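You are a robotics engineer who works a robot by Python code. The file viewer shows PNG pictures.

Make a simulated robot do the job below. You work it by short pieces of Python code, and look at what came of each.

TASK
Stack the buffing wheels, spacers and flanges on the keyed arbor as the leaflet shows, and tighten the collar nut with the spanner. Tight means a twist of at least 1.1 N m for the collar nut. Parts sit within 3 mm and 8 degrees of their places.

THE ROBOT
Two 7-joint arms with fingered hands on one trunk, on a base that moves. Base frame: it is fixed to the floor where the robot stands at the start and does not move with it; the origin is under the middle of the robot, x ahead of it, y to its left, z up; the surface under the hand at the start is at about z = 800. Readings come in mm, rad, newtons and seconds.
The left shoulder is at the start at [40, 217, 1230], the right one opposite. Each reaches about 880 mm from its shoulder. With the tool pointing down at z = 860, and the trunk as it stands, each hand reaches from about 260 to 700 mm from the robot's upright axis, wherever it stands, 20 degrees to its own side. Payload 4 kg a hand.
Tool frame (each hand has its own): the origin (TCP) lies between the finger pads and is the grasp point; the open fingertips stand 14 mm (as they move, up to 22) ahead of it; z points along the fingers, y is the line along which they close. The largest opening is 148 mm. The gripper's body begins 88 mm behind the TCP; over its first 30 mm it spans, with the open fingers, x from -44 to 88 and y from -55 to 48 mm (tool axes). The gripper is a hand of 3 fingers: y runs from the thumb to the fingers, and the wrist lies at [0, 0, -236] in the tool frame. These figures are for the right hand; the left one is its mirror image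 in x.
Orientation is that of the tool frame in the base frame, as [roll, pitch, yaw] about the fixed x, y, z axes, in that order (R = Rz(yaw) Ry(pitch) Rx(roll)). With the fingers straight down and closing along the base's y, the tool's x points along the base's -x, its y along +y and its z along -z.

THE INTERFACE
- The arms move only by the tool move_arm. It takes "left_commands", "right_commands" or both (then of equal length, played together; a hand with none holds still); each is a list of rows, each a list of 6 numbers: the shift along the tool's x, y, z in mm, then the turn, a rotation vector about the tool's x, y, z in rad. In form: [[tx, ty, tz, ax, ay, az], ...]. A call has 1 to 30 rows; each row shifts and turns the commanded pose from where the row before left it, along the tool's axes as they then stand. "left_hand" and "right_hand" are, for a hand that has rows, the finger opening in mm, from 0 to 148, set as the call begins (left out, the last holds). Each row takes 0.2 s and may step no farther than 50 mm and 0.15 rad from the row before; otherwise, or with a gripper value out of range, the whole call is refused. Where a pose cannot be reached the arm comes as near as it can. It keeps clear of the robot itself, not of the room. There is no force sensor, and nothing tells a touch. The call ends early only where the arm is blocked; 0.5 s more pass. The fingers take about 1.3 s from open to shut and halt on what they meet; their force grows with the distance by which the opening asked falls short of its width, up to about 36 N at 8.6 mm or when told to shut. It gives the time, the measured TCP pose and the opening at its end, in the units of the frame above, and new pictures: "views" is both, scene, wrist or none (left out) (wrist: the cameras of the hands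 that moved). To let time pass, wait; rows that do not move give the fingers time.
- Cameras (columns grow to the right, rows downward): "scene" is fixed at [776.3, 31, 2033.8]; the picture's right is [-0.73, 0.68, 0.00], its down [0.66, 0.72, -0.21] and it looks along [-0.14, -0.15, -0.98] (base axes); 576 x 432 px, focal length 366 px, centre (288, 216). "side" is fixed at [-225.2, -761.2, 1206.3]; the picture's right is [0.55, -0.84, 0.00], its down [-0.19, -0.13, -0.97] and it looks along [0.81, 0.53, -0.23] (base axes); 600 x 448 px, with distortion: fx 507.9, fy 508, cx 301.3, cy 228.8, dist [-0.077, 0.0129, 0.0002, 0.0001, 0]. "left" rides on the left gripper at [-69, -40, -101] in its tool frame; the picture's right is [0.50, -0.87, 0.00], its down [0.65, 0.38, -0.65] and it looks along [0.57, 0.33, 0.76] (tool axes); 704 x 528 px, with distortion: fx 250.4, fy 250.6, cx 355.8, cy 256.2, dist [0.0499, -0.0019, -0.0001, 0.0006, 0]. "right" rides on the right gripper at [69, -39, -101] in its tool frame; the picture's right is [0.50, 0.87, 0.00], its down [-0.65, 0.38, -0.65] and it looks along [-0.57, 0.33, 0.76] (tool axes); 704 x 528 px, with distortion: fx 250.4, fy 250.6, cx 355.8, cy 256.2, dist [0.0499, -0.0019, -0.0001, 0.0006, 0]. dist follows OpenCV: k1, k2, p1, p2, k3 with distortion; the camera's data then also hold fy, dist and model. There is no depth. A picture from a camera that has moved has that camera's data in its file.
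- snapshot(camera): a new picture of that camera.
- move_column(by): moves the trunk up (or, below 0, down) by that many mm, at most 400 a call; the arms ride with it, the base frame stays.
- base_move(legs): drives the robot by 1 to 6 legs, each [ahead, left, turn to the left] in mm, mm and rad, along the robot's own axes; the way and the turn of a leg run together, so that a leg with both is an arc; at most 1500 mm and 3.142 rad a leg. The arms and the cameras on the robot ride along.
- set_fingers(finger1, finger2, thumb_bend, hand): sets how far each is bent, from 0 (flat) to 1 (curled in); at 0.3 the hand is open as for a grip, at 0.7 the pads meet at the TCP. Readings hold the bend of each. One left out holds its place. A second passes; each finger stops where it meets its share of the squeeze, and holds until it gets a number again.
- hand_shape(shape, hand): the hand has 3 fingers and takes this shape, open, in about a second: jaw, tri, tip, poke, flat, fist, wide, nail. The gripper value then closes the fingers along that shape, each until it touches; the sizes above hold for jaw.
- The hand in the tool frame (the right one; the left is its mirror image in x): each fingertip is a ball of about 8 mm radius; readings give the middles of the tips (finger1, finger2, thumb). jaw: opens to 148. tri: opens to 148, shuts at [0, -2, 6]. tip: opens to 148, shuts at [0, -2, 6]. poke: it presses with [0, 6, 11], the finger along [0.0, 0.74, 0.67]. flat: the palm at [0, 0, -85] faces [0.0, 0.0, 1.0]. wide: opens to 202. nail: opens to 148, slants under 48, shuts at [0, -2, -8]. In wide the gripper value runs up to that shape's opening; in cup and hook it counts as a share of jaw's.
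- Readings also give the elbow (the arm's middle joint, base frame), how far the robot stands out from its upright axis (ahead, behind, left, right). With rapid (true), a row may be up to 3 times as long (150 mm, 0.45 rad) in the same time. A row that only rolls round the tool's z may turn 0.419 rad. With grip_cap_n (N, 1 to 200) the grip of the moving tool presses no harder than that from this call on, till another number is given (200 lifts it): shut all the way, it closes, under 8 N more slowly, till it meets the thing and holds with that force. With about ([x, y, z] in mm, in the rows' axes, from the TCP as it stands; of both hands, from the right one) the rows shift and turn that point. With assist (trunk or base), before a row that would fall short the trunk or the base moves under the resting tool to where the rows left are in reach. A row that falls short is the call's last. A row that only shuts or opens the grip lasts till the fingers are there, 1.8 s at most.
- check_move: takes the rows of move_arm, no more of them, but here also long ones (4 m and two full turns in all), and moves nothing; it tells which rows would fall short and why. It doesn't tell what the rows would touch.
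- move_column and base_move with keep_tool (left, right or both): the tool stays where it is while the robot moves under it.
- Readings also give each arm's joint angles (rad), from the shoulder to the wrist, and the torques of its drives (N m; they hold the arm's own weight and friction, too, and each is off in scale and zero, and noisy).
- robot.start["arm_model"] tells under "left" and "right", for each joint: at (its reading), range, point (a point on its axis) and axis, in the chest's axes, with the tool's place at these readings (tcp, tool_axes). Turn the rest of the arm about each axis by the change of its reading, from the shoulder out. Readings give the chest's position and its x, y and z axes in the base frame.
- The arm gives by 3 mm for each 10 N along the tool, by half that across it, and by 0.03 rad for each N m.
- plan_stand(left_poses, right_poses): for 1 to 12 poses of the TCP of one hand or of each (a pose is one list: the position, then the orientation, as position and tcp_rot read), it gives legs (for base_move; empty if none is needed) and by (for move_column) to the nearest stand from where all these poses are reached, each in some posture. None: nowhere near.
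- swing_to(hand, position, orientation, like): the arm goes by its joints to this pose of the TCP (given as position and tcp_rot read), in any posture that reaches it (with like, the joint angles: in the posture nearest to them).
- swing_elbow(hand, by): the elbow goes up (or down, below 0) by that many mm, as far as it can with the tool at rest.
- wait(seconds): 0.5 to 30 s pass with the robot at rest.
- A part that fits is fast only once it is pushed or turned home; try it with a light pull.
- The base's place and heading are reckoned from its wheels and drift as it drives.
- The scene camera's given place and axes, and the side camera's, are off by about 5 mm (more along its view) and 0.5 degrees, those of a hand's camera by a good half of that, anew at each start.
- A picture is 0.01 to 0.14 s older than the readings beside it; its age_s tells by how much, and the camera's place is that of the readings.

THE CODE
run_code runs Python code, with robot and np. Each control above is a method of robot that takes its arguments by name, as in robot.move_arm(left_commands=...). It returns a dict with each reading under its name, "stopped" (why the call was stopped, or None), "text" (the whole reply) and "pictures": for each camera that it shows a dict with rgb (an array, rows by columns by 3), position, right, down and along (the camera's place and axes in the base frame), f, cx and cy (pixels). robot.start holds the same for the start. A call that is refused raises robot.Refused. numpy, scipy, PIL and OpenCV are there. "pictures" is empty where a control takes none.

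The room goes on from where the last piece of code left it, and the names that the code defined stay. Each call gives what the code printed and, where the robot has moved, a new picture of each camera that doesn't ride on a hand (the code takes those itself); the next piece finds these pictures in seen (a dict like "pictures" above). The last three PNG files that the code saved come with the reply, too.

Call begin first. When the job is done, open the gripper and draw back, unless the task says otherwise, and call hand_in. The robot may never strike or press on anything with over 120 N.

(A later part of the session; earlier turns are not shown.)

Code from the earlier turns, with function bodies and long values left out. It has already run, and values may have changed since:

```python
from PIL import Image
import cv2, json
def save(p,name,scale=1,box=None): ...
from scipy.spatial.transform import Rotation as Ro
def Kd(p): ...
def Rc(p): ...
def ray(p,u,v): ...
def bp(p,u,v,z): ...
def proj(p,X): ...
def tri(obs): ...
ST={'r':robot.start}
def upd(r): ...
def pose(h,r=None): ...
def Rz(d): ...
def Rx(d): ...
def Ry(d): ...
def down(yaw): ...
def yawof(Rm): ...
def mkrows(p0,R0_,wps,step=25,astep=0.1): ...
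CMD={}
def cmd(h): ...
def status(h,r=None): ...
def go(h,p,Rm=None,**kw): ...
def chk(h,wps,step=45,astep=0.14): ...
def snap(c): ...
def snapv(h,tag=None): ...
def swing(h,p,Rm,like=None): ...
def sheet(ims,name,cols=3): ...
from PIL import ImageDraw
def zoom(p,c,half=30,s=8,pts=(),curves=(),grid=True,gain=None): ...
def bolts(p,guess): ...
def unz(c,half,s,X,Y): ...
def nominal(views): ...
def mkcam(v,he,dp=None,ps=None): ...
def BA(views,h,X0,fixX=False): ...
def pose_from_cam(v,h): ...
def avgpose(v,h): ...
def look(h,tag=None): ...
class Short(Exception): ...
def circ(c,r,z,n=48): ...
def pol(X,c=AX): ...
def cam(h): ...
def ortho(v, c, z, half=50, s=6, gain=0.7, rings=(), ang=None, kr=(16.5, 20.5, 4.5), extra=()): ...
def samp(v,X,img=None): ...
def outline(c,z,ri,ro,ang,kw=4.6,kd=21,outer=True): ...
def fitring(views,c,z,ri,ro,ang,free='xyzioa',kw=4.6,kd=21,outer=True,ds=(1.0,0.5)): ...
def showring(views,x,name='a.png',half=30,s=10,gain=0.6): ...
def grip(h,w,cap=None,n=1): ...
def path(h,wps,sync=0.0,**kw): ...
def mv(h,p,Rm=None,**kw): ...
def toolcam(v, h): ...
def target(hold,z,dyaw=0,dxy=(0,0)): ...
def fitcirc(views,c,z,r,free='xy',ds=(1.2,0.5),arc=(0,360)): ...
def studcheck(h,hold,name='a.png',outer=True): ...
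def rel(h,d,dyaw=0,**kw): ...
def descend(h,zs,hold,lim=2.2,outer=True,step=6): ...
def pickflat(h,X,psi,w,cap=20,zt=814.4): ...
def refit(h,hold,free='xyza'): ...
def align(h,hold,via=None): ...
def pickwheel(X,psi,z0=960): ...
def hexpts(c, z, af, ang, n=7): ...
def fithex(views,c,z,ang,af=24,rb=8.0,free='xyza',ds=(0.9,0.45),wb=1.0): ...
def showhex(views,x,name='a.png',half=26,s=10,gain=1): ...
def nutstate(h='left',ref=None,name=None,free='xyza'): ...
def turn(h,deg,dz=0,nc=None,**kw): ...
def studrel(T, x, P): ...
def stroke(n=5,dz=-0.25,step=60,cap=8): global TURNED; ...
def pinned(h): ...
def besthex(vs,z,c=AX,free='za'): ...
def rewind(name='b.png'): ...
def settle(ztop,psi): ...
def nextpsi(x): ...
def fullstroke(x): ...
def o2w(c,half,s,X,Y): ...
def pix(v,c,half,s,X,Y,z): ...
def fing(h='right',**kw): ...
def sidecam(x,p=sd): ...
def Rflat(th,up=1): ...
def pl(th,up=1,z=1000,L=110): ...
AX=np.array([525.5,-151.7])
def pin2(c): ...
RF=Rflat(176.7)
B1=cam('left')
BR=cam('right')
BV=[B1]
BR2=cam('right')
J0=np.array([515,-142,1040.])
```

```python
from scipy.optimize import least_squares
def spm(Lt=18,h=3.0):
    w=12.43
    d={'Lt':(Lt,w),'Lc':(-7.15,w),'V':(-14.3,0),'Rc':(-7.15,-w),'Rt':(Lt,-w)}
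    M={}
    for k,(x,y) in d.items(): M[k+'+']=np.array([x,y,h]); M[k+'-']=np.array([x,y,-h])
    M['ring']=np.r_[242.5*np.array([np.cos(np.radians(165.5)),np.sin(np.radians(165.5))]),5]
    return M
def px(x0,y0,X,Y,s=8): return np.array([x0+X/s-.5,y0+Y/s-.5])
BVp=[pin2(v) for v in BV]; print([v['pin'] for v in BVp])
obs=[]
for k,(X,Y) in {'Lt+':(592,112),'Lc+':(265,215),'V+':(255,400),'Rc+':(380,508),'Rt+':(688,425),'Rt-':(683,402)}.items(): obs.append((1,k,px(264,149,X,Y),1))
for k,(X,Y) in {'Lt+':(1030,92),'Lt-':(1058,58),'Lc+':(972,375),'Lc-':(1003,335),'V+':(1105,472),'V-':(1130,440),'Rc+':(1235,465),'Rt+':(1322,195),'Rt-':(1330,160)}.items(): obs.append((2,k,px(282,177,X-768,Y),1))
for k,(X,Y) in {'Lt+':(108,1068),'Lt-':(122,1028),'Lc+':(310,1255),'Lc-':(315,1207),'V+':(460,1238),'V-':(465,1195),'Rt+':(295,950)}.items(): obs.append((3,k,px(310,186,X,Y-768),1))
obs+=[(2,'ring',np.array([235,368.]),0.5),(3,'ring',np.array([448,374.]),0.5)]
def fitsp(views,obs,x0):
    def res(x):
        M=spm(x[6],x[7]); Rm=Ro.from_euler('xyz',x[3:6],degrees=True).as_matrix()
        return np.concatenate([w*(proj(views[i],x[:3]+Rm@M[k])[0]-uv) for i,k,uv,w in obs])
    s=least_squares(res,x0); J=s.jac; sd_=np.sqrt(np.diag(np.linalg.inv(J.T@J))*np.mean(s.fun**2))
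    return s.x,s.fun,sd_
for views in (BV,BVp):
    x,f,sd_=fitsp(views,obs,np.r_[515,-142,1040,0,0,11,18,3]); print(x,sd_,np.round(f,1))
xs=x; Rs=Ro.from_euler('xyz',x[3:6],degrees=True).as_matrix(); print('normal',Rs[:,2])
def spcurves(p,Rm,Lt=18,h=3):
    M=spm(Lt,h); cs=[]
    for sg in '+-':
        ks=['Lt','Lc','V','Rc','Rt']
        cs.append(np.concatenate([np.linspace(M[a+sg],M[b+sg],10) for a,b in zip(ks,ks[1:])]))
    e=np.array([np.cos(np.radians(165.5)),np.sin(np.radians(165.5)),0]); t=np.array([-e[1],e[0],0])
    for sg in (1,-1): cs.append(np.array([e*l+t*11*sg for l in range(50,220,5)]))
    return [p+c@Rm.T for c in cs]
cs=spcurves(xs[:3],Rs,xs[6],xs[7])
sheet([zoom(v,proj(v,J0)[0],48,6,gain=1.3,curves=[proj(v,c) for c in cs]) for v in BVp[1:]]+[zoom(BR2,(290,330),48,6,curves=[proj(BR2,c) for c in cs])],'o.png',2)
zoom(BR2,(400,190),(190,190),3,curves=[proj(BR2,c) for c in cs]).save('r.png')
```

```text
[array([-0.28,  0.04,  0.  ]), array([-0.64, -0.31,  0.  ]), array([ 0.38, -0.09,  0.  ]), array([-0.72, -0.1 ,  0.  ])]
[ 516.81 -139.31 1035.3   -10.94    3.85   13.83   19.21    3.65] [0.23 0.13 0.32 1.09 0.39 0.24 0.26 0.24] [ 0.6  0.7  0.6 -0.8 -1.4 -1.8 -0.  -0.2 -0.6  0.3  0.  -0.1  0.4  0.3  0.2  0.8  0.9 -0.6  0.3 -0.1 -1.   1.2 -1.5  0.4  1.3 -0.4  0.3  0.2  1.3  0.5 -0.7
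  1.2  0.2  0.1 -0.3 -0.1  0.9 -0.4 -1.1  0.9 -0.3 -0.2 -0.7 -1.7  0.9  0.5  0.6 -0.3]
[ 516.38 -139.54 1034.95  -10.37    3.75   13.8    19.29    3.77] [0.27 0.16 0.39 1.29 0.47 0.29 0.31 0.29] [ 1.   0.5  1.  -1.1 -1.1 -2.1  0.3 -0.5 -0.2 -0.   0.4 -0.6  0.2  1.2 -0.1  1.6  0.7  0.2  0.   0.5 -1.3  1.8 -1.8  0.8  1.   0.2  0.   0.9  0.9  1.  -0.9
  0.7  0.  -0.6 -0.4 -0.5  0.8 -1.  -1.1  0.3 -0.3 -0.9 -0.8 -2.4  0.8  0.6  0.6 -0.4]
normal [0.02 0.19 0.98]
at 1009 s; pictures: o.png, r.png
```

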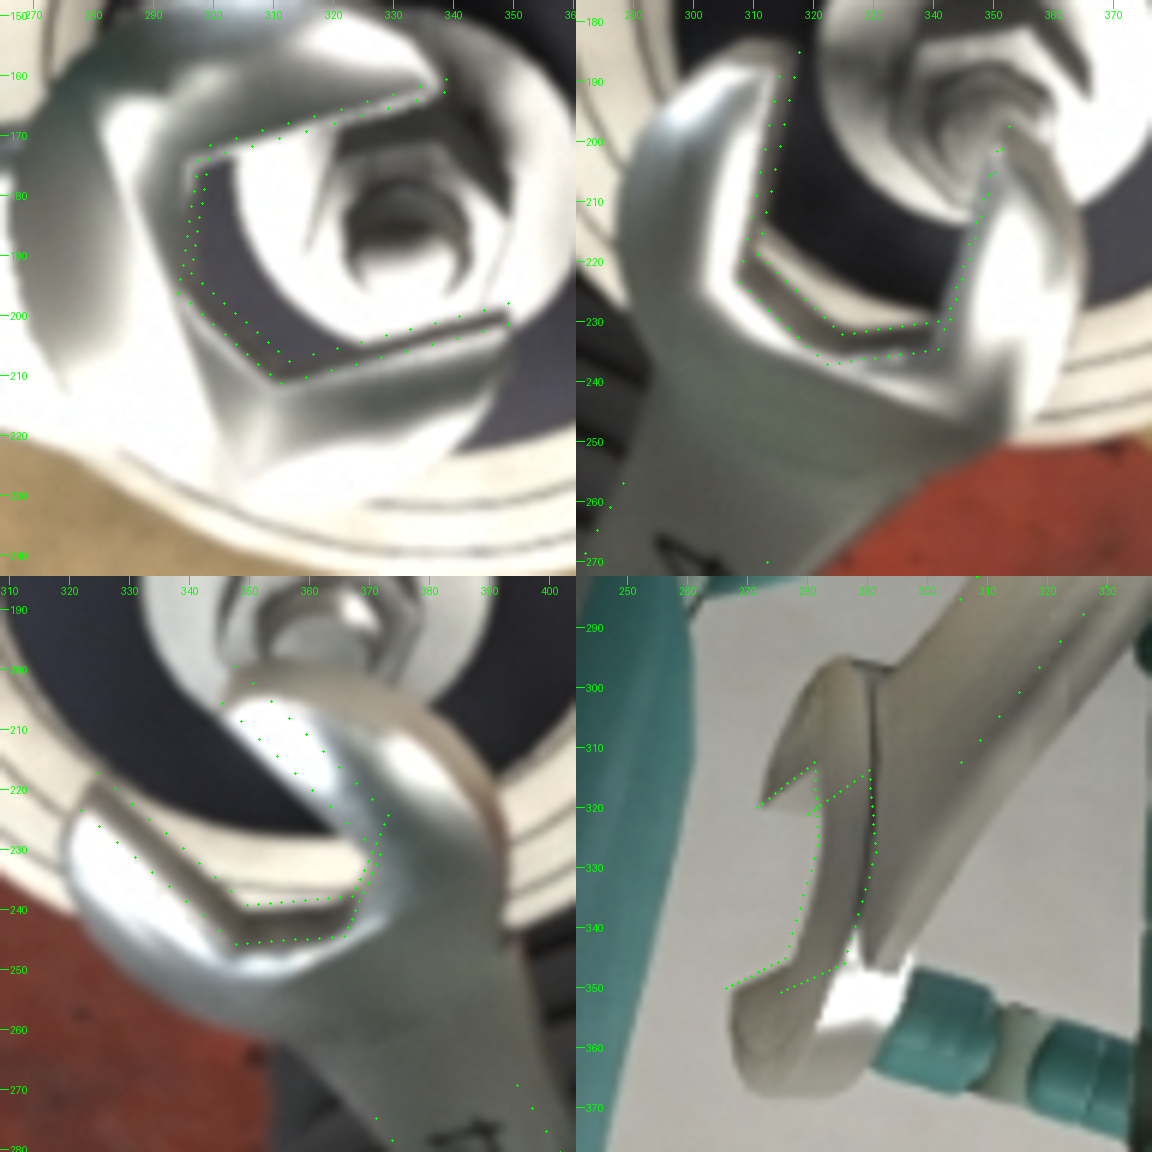

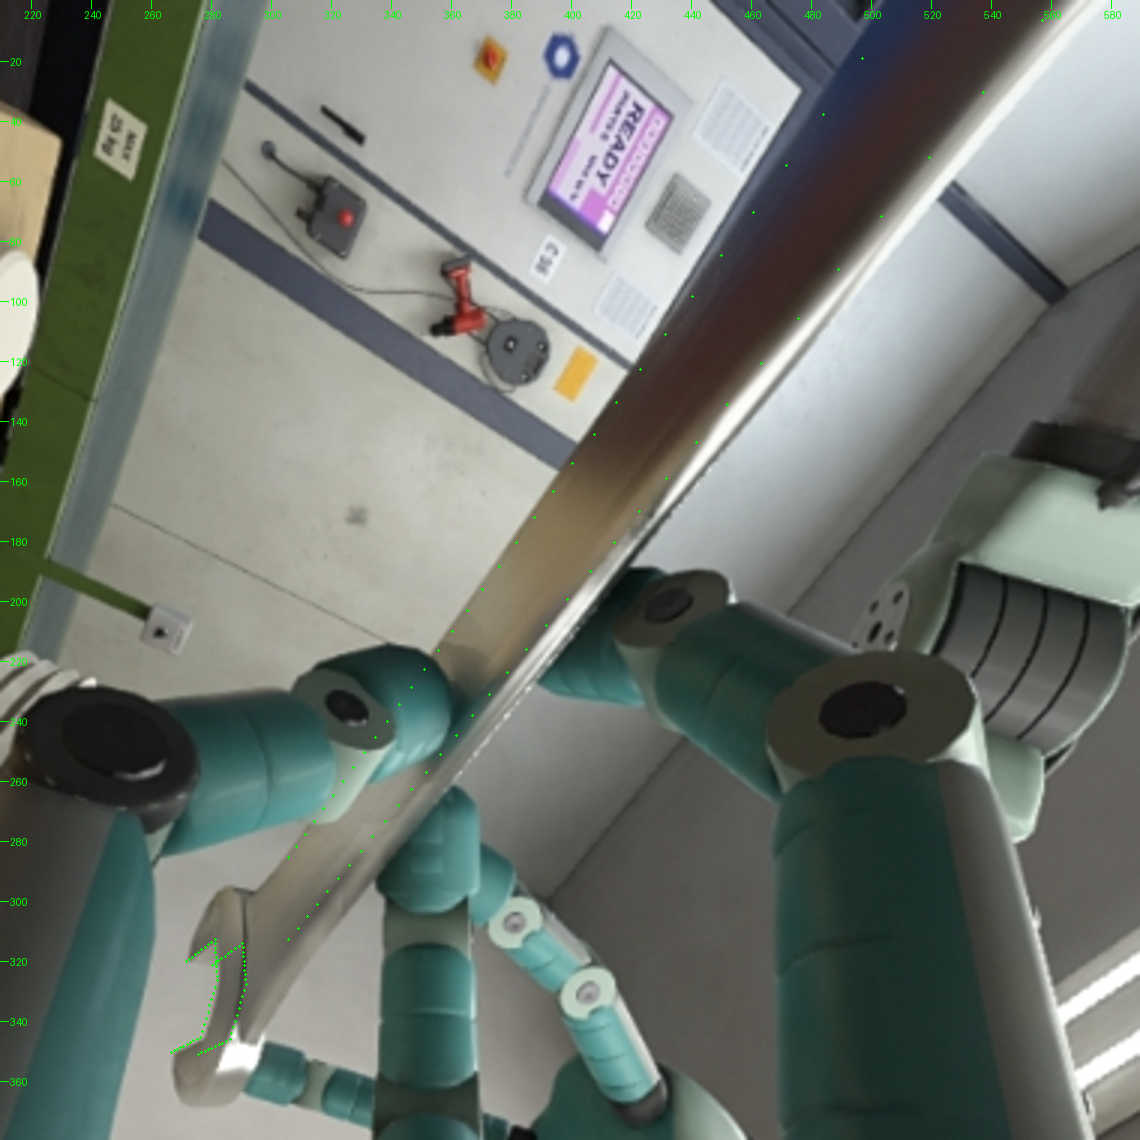

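```python
pt,Rt=BR2['pose']
JH=Rt.T@(xs[:3]-pt); RH=Rt.T@Rs; print(JH,RH)
def sp_target(jaw,ang):
    Rw=Rz(ang); Rtool=Rw@RH.T; return np.array(jaw,float)-Rtool@JH,Rtool
def e2(a): return np.array([np.cos(np.radians(a)),np.sin(np.radians(a))])
JA=11.2
mv('left',np.r_[AX+[10,5],1090],down(60),quiet=True)
w1=sp_target(np.r_[AX-38*e2(JA),1030],JA); w2=sp_target(np.r_[AX-38*e2(JA),1001],JA); w3=sp_target(np.r_[AX,1001],JA)
print(w1[0],w2[0],w3[0])
print(chk('right',[w1,w2,w3]+[sp_target(np.r_[AX,1001],JA-d) for d in range(10,91,10)]))
mv('right',*w1,step=8,astep=0.04)
mv('right',*sp_target(np.r_[AX-38*e2(JA),1012],JA),step=6)
mv('left',np.r_[AX+[0,5],1066],down(60),quiet=True)
C1=cam('left'); CR=cam('right')
def spnow(v): 
    pt,Rt=v['pose']; return pt+Rt@JH,Rt@RH
pj,Rj=spnow(CR); print(pj,Ro.from_matrix(Rj).as_euler('xyz',degrees=True),ST['r']['right_fingertips'])
cs=spcurves(pj,Rj,19.2,3.7); C1p=pin2(C1); print(C1p['pin'])
sheet([zoom(C1p,proj(C1p,np.r_[AX-20*e2(JA),1005])[0],64,6,gain=1.1,curves=[proj(C1p,c) for c in cs]),zoom(CR,(290,330),64,6,curves=[proj(CR,c) for c in cs])],'o.png',2)
sheet([Image.fromarray(C1['rgb']),Image.fromarray(CR['rgb'])],'l.png',2)
```

```text
[-116.45   -0.76   14.  ] [[-0.96  0.3  -0.01]
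 [-0.06 -0.18  0.98]
 [ 0.29  0.94  0.19]]
[ 370.98 -160.71 1026.96] [ 370.98 -160.71  997.96] [ 408.26 -153.33  997.96]
every row is in reach
right fingertips at the last pose, as now bent (base frame): [[530.0, -13.0, 1010.0], [525.0, -58.0, 1011.0], [527.0, -36.0, 993.0]]
right t=1013.5 p=[ 370.2 -162.4 1026.2] yaw=-5.7 tilt=100.6 w=13.6 q=[0.387, 0.88, -0.801, 1.934, -0.632, 0.888, 1.093] stop=None
   err [-0.78 -1.69 -0.76] [-0.2   0.13 -0.21]
right t=1014.7 p=[ 371.3 -160.9 1009.5] yaw=-5.7 tilt=100.8 w=13.6 q=[0.37, 0.859, -0.808, 1.89, -0.644, 0.922, 1.045] stop=None
   err [ 0.32 -0.19  0.54] [-0.02  0.17 -0.15]
[ 488.71 -159.62 1012.48] [-0.07  0.12 11.01] [[23.6, 11.5, 5.8], [-23.6, 12.2, 6.7], [-0.3, -5.4, 1.8]]
[ 0.51 -0.41  0.  ]
at 1017 s; pictures: scene, side, o.png, l.png
```

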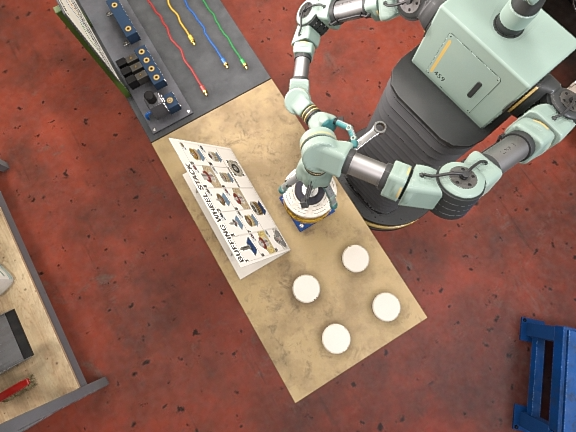

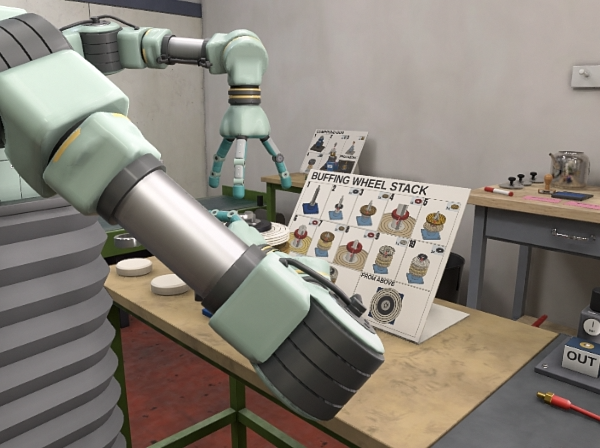

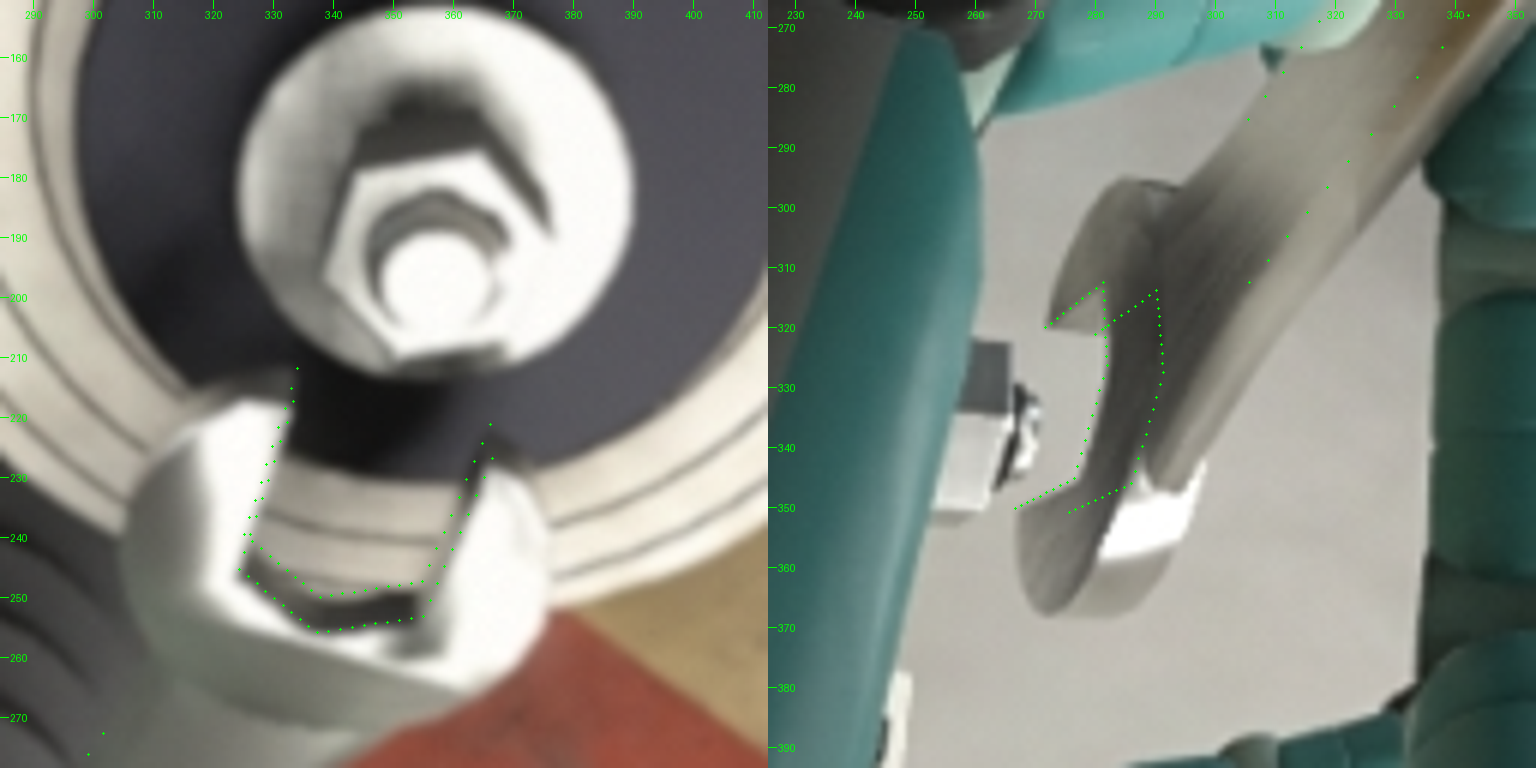

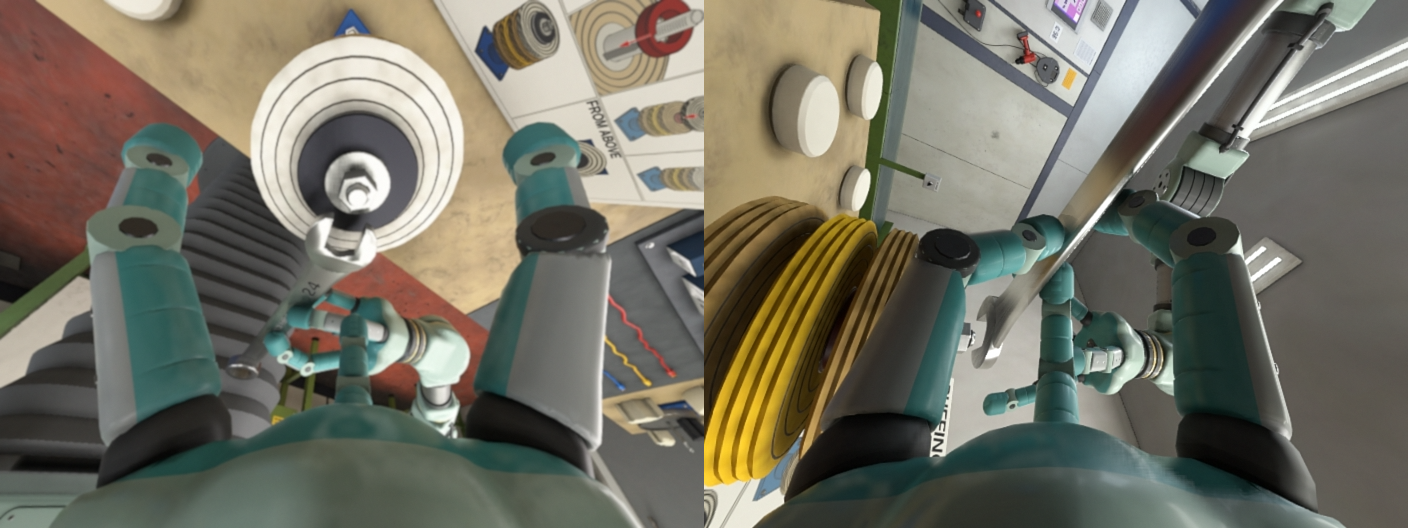

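```python
HA=41.2
def hexcurves(ang):
    out=[]
    for z in (1006.7,994.5):
        P,N=hexpts(AX,z,24,ang); out.append(P)
    return out
def view2(tag='o.png'):
    c=pin2(cam('left')); r=cam('right'); pj,Rj=spnow(r)
    eu=Ro.from_matrix(Rj).as_euler('xyz',degrees=True); d=pj[:2]-AX
    print('jaw',pj,eu,'along/lat',d@e2(eu[2]),d@e2(eu[2]+90),'pin',c['pin'],ST['r']['right_fingertips'],ST['r']['right_joint torques'])
    cs=spcurves(pj,Rj,19.2,3.7); hc=hexcurves(HA)
    cc=proj(c,np.r_[(AX+pj[:2])/2,1002])[0]
    sheet([zoom(c,cc,48,8,gain=1.1,curves=[proj(c,k) for k in cs[:2]],pts=proj(c,hc[0][::3])),zoom(r,(285,332),48,8,curves=[proj(r,k) for k in cs[:2]],pts=proj(r,hc[0][::3])),zoom(c,cc,48,8,gain=1.1),zoom(r,(285,332),48,8)],tag,2)
    return c,r
mv('right',*sp_target(np.r_[AX-38*e2(JA),1001.5],JA),step=4,quiet=True)
mv('right',*sp_target(np.r_[AX-29*e2(JA),1001.2],JA),step=3)
C1,CR=view2()
```

```text
right t=1018.8 p=[ 379.  -157.9  998.4] yaw=-5.1 tilt=100.6 w=13.6 q=[0.387, 0.831, -0.824, 1.831, -0.66, 0.965, 1.019] stop=None
   err [-0.81  1.06  0.24] [-0.2   0.13  0.36]
jaw [ 496.07 -155.7  1000.96] [-0.1   0.14 11.56] along/lat -29.63779278034376 1.9816169566932111 pin [ 0.51 -0.49  0.  ] [[23.6, 11.5, 5.8], [-23.6, 12.2, 6.7], [-0.3, -5.4, 1.8]] [12.74, 8.25, 5.49, 6.17, 0.88, 0.98, -0.01]
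at 1020 s; pictures: scene, side, o.png
```

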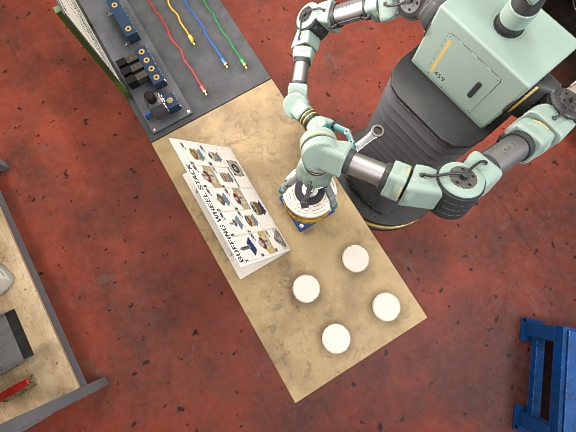

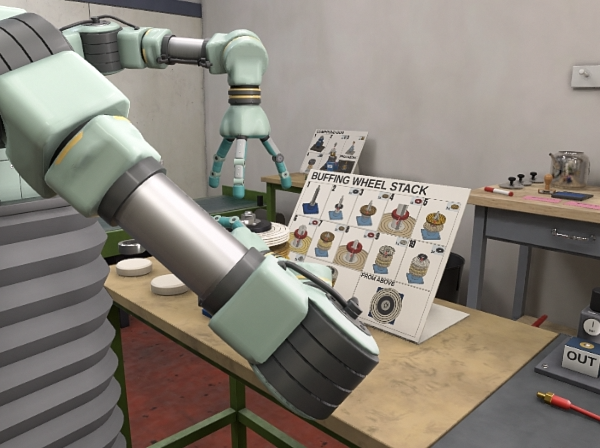

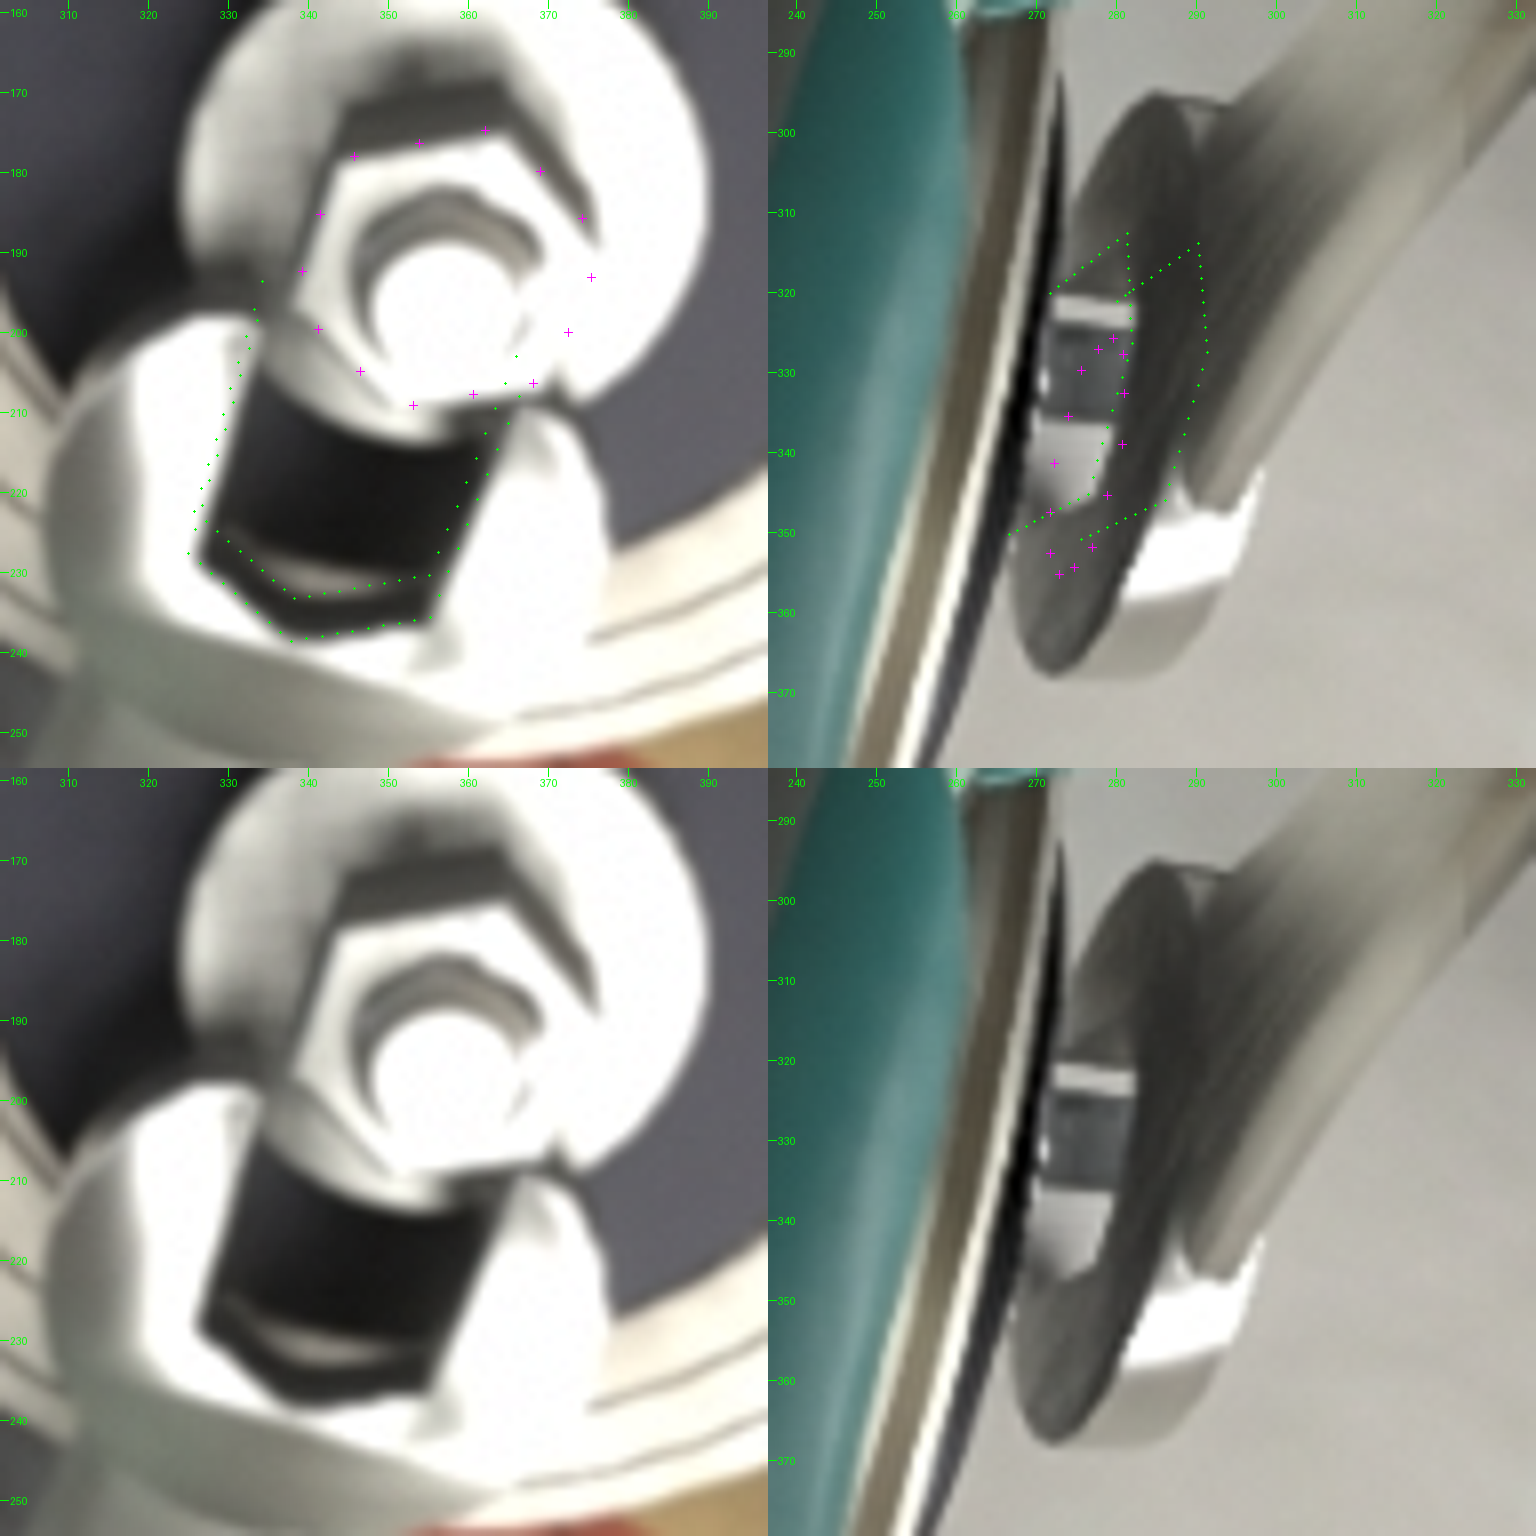

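```python
mv('left',np.r_[AX,1060],down(41.2),quiet=True)
def alongview(c,ang,zs=(1004.8,1006.7),half=30,s=12):
    ims=[]
    for z in zs:
        n=int(2*half*s); g=(np.arange(n)+.5)/s-half
        Lg,Ag=np.meshgrid(-g,-g-8)
        XY=AX+Ag.ravel()[:,None]*e2(ang)+Lg.ravel()[:,None]*e2(ang+90)
        uv=proj(c,np.c_[XY,np.full(n*n,z)]).astype(np.float32)
        im=cv2.remap(c['rgb'],uv[:,0].reshape(n,n),uv[:,1].reshape(n,n),cv2.INTER_CUBIC)
        im=Image.fromarray((255*(im/255.)**1.2).astype(np.uint8)); d=ImageDraw.Draw(im)
        for l in (-12.43,12.43,0):
            for a in range(0,n,12): d.point([((half-l)*s,a),((half-l)*s,a+1),((half-l)*s,a+2)],fill=(0,255,0))
        for a in (0,-14.3): d.line([(half*s-10,(half-8-a)*s),(half*s+10,(half-8-a)*s)],fill=(255,0,255))
        ims.append(im)
    return ims
p,Rm=cmd('right'); go('right',p+np.r_[-1.3*e2(JA+90),0],Rm)
c=pin2(cam('left')); r=cam('right'); pj,Rj=spnow(r); print(pj,(pj[:2]-AX)@e2(JA+90),c['pin'])
sheet(alongview(c,JA),'o.png',2)
```

```text
right t=1021.5 p=[ 379.3 -158.2  998.4] yaw=-5.1 tilt=100.6 w=13.6 q=[0.387, 0.831, -0.824, 1.829, -0.66, 0.965, 1.019] stop=None
   err [-0.44  1.61  0.14] [-0.12  0.08  0.22]
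[ 497.43 -156.8  1000.24] 0.452832946944816 [-0.45  0.35  0.  ]
at 1022 s; pictures: scene, side, o.png
```

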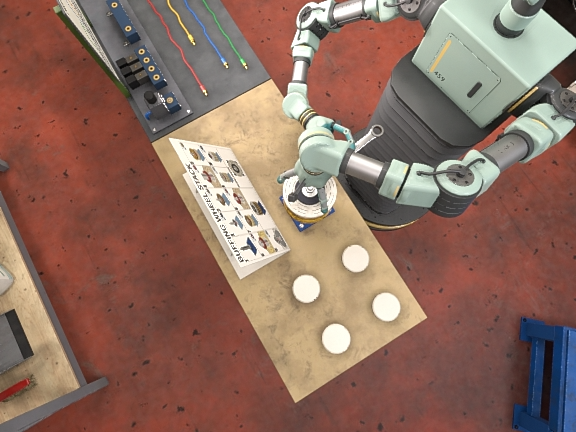

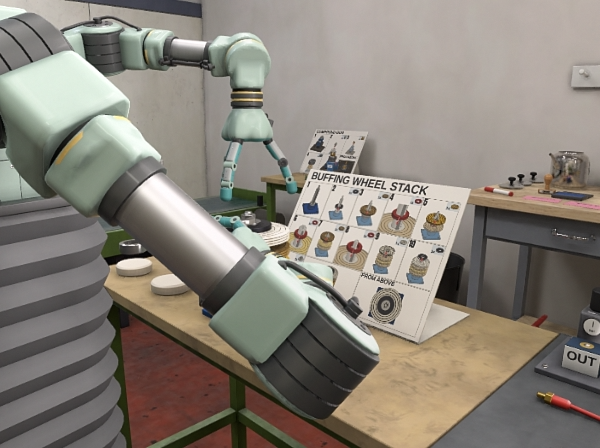

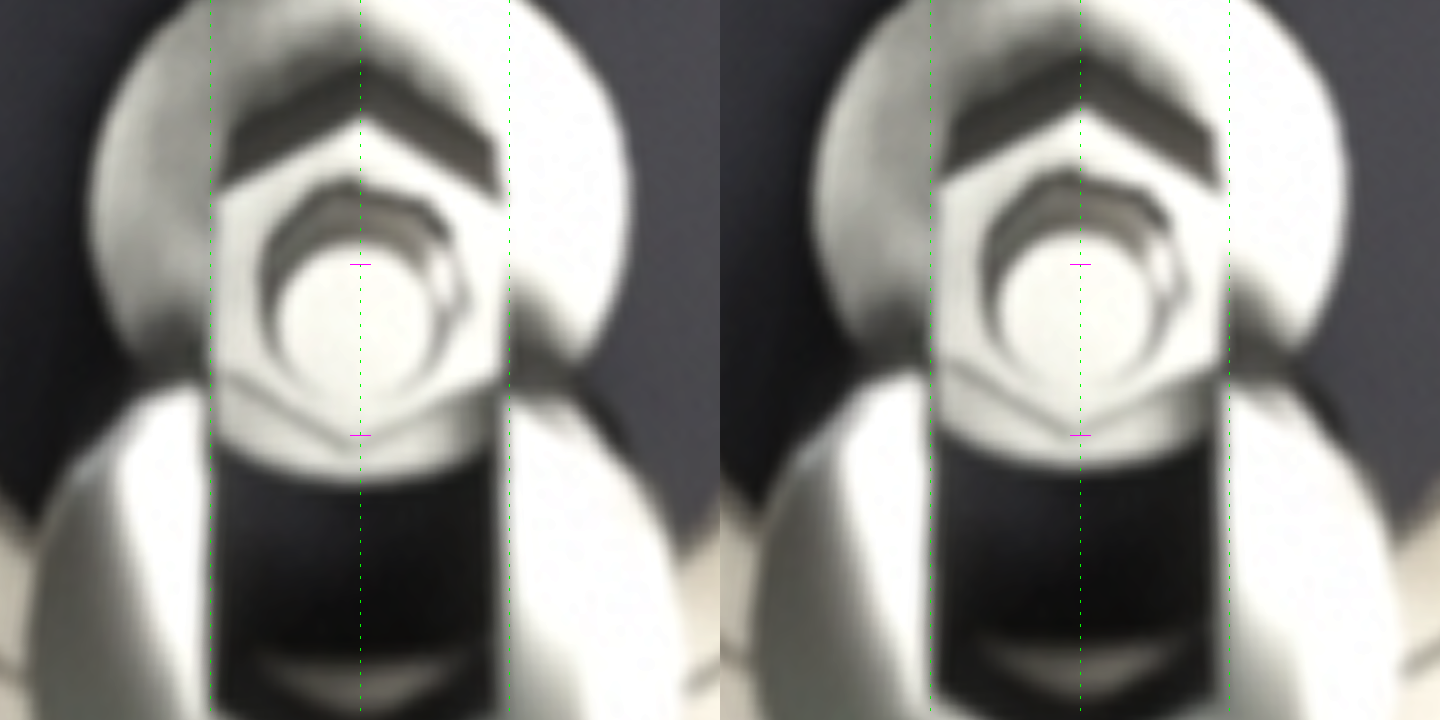

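```python
p,Rm=cmd('right'); go('right',p+np.r_[10*e2(JA)-0.2*e2(JA+90),0.3],Rm,step=1.5)
c=pin2(cam('left')); r=cam('right'); pj,Rj=spnow(r); print(pj,(pj[:2]-AX)@e2(JA),(pj[:2]-AX)@e2(JA+90),c['pin'],ST['r']['right_fingertips'],ST['r']['right_joint torques'])
cs=spcurves(pj,Rj,19.2,3.7)
sheet(alongview(c,JA,zs=(1005,))+[zoom(r,(285,332),45,8,curves=[proj(r,k) for k in cs[:2]])],'o.png',2)
```

```text
right t=1024.3 p=[ 388.7 -158.6  999.3] yaw=-5.1 tilt=100.8 w=13.7 q=[0.414, 0.815, -0.831, 1.796, -0.665, 0.983, 1.025] stop=None
   err [-0.89 -0.54  0.74] [-0.01  0.06  0.22]
[ 506.61 -156.2  1001.16] -19.409791244019168 -0.7480310111427324 [-1.14  0.2   0.  ] [[23.6, 11.5, 5.8], [-22.1, 11.9, 5.8], [0.2, -4.5, 2.6]] [13.82, 8.28, 6.1, 4.74, 1.05, 0.54, 0.03]
at 1025 s; pictures: scene, side, o.png
```

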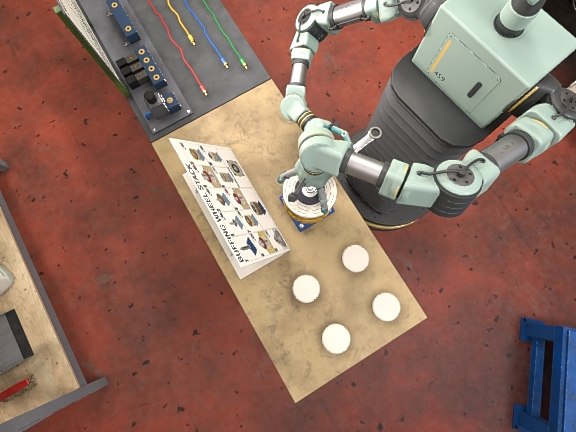

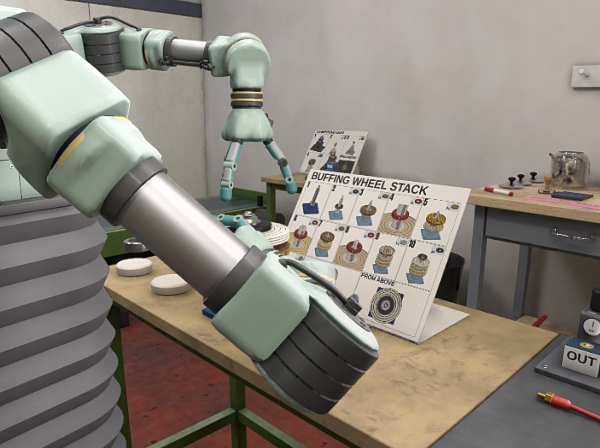

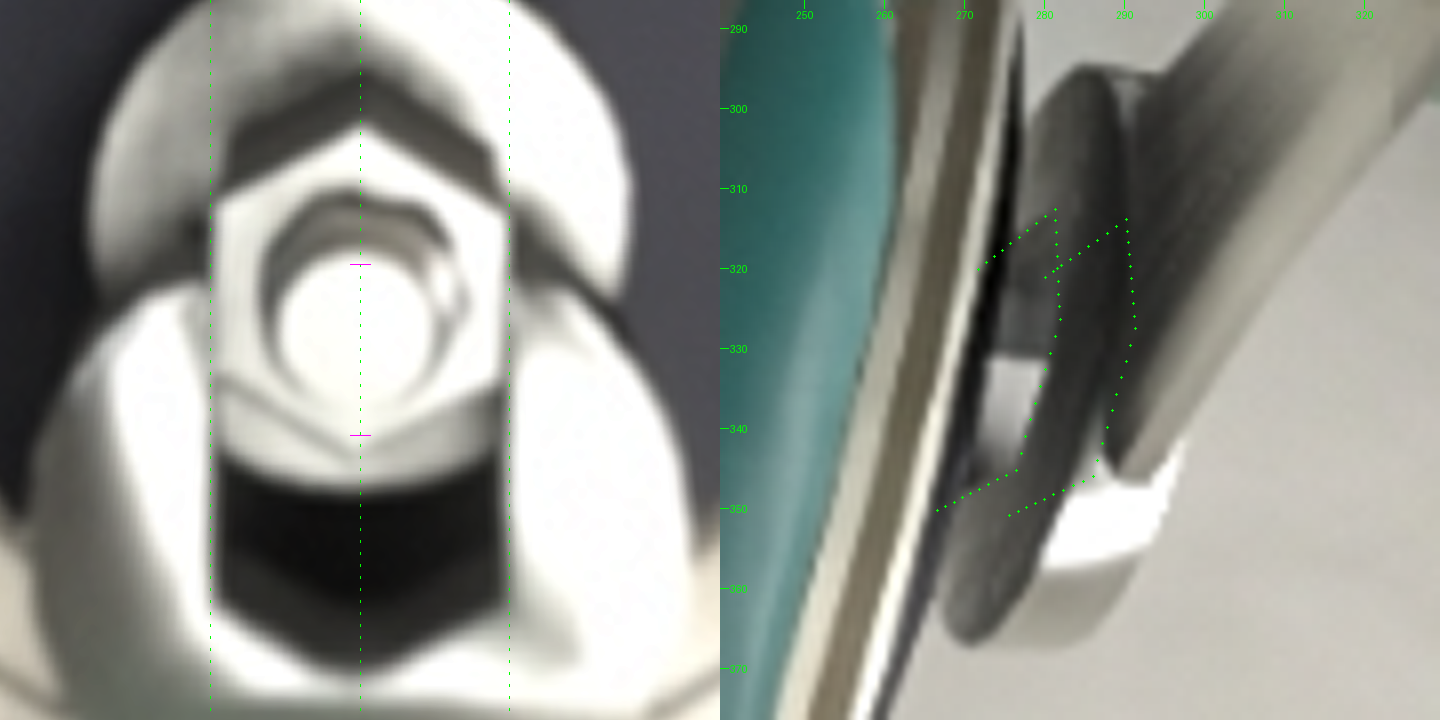

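```python
ims=[]
for d in (9,8.5):
    p,Rm=cmd('right'); go('right',p+np.r_[d*e2(JA-0.5),0],Rm,step=1.5)
    c=pin2(cam('left')); r=cam('right'); pj,Rj=spnow(r); print(pj,(pj[:2]-AX)@e2(JA),(pj[:2]-AX)@e2(JA+90),c['pin'],ST['r']['right_fingertips'],ST['r']['right_joint torques'])
    cs=spcurves(pj,Rj,19.2,3.7)
    ims+=alongview(c,JA,zs=(1005,))+[zoom(r,(285,332),45,8,curves=[proj(r,k) for k in cs[:2]])]
sheet(ims,'o.png',2)
```

```text
right t=1026.8 p=[ 395.9 -154.3  998.5] yaw=-5.1 tilt=100.8 w=14.0 q=[0.433, 0.798, -0.838, 1.77, -0.67, 0.991, 1.028] stop=None
   err [-2.53  2.09 -0.06] [-0.    0.12  0.27]
[ 512.73 -151.91 1001.6 ] -12.572243655756479 2.2730401865728016 [-1.38  0.07  0.  ] [[23.6, 11.5, 5.8], [-21.9, 12.0, 5.0], [0.2, -4.5, 2.6]] [15.44, 8.15, 7.09, 3.6, 1.25, -0.21, 0.01]
right t=1029.6 p=[ 406.1 -155.5  999.3] yaw=-5.3 tilt=100.7 w=14.4 q=[0.459, 0.784, -0.845, 1.74, -0.675, 1.004, 1.037] stop=None
   err [-0.68 -0.68  0.74] [-0.05  0.18  0.1 ]
[ 523.97 -152.18 1002.35] -1.5910441555976673 -0.17433273221658466 [0.9  0.97 0.  ] [[23.6, 11.5, 5.8], [-22.1, 10.5, 5.8], [-0.6, -6.5, 3.4]] [14.62, 8.11, 6.68, 4.34, 1.16, 0.43, -0.05]
at 1031 s; pictures: scene, side, o.png
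```

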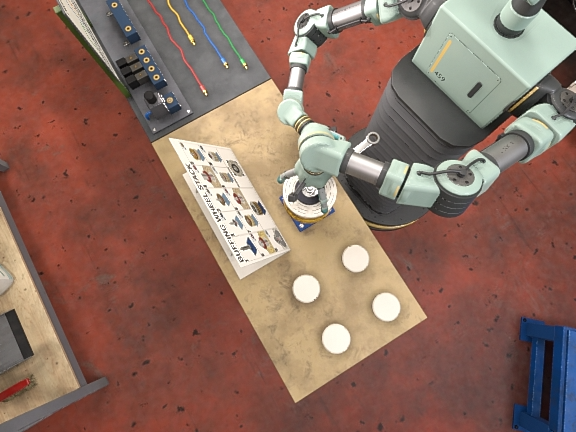

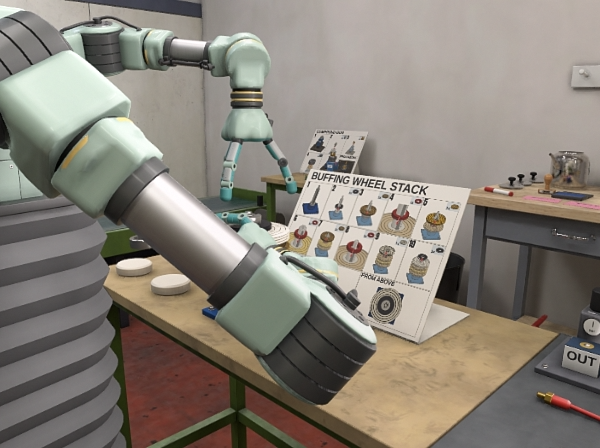

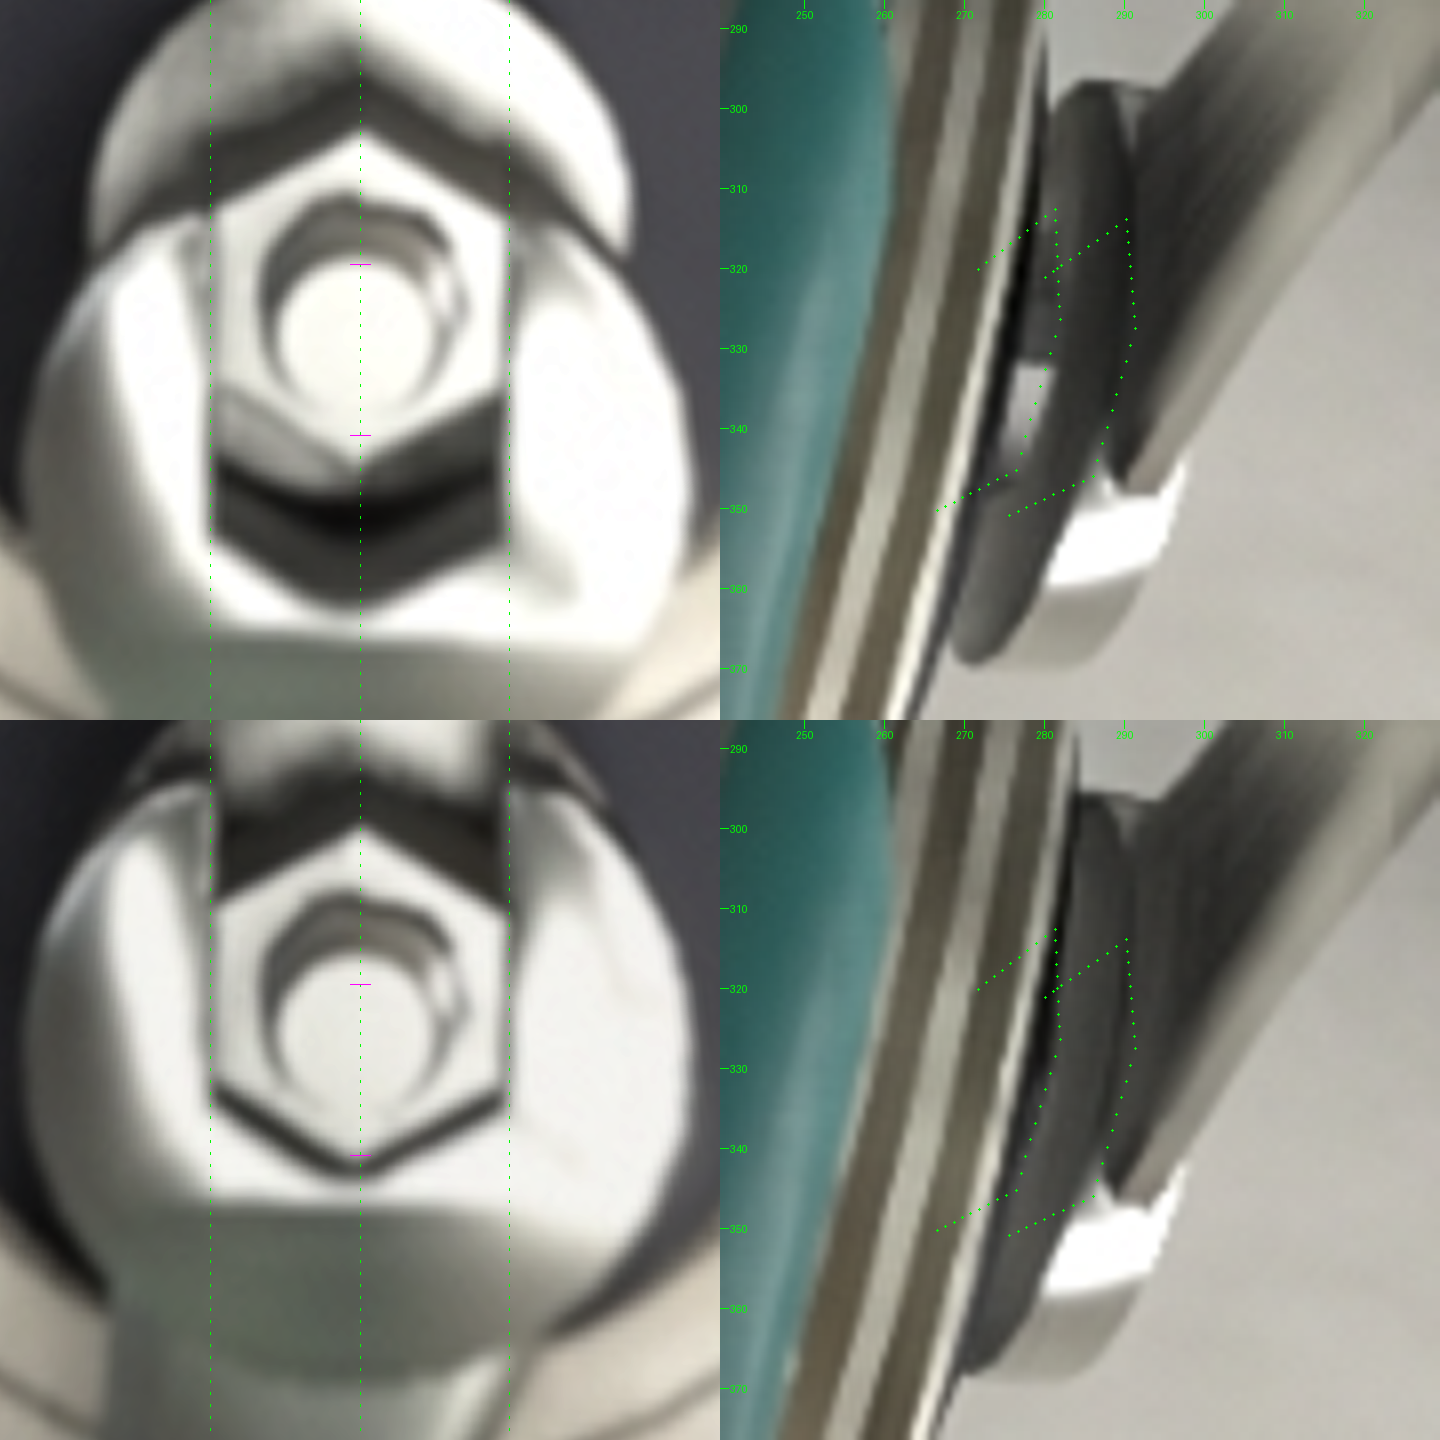

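```python
am=robot.start['arm_model']['right']
print(am)
```

```text
{'at': [-0.21729, 2.204, 0.50807, 1.786, -1.58336, 2.00189, 1.38143], 'range': [[-1.15192, 2.96706], [-0.40143, 2.56563], [-2.56563, 2.56563], [0.03491, 2.51327], [-2.86234, 2.86234], [-2.86234, 2.86234], [-3.00197, 3.00197]], 'point': [[35.3, -144.3, 1.2], [35.3, -214.4, 1.3], [49.0, -302.7, 64.9], [109.2, -499.8, 219.0], [197.9, -481.3, 243.5], [365.7, -395.7, 256.6], [366.2, -395.8, 201.6]], 'axis': [[0.0, -1.0, 0.0017], [-0.9773, 0.0004, 0.2118], [0.1253, -0.8051, 0.5797], [-0.3263, 0.5184, 0.7905], [0.8886, 0.4535, 0.0694], [0.1687, 0.849, -0.5008], [0.0082, -0.0023, -1.0]], 'slides': [False, False, False, False, False, False, False], 'tcp': [367.6, -396.2, 20.9], 'tool_axes': [[-1.0, 0.0018, -0.0082], [0.0018, 1.0, -0.0023], [0.0082, -0.0023, -1.0]]}
at 1031 s; pictures: none, as the robot has not moved
```

```python
print([k for k in ST['r'].keys()])
def fk(r,h='right'):
    am=robot.start['arm_model'][h]; q=np.array(r[h+'_joint angles'])-np.array(am['at'])
    Rm=np.eye(3); t=np.zeros(3); P=[];A=[]
    for p,a,d in zip(np.array(am['point']),np.array(am['axis']),q):
        a=a/np.linalg.norm(a); P.append(Rm@p+t); A.append(Rm@a)
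        Q=Ro.from_rotvec(a*d).as_matrix(); t=Rm@(p-Q@p)+t; Rm=Rm@Q
    C=np.array(r['chest axes']).T; c0=np.array(r['chest position'])
    return c0+C@(Rm@np.array(am['tcp'])+t),c0+np.array(P)@C.T,np.array(A)@C.T
def jac(r,h='right'):
    tcp,P,A=fk(r,h); return np.c_[np.cross(A,(tcp-P)/1000.),A]
r=ST['r']; print(fk(r)[0],r['right_position'])
J=jac(r); np.set_printoptions(precision=2,suppress=True)
th=np.degrees(np.arctan2(*(pose('right')[0][:2]-AX)[::-1])); tang=np.r_[e2(th-90),0]; rad=np.r_[e2(th),0]
print(th,'10N tang',J[:,:3]@tang*10,'10N radial',J[:,:3]@rad*10,'10N up',J[:,2]*10,'1Nm z',J[:,5],sep='\n')
T=[upd(robot.wait(seconds=0.5))['right_joint torques'] for i in range(4)]; print(np.array(T))
```

```text
['stopped', 'text', 'time', 'left_position', 'left_tcp_rot', 'left_grip_width', 'left_shape', 'left_bend', 'left_fingertips', 'left_joint angles', 'left_joint torques', 'left_elbow', 'right_position', 'right_tcp_rot', 'right_grip_width', 'right_shape', 'right_bend', 'right_fingertips', 'right_joint angles', 'right_joint torques', 'right_elbow', 'trunk travel left (down, up)', 'robot x, y, heading', 'stands out', 'chest position', 'chest axes', 'pictures']
[ 403.66 -151.31 1002.38] [406.7, -153.4, 1000.3]
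-179.1801668550696
10N tang
[-0.14 -3.78 -1.82  1.93 -0.37  0.01 -0.  ]
10N radial
[-2.32 -0.43 -2.48  2.85 -0.41  1.78 -0.  ]
10N up
[ 3.76 -1.35  3.13  2.93  1.69  1.    0.  ]
1Nm z
[ 0.   -0.44 -0.64  0.75 -0.07  0.83  0.19]
[[14.84  7.94  6.69  3.9   1.17  0.5  -0.03]
 [14.87  7.93  6.61  4.1   1.17  0.47  0.  ]
 [14.75  7.66  6.59  4.09  1.15  0.45  0.02]
 [14.81  7.82  6.58  4.23  1.15  0.47  0.  ]]
at 1033 s; pictures: scene, side
```

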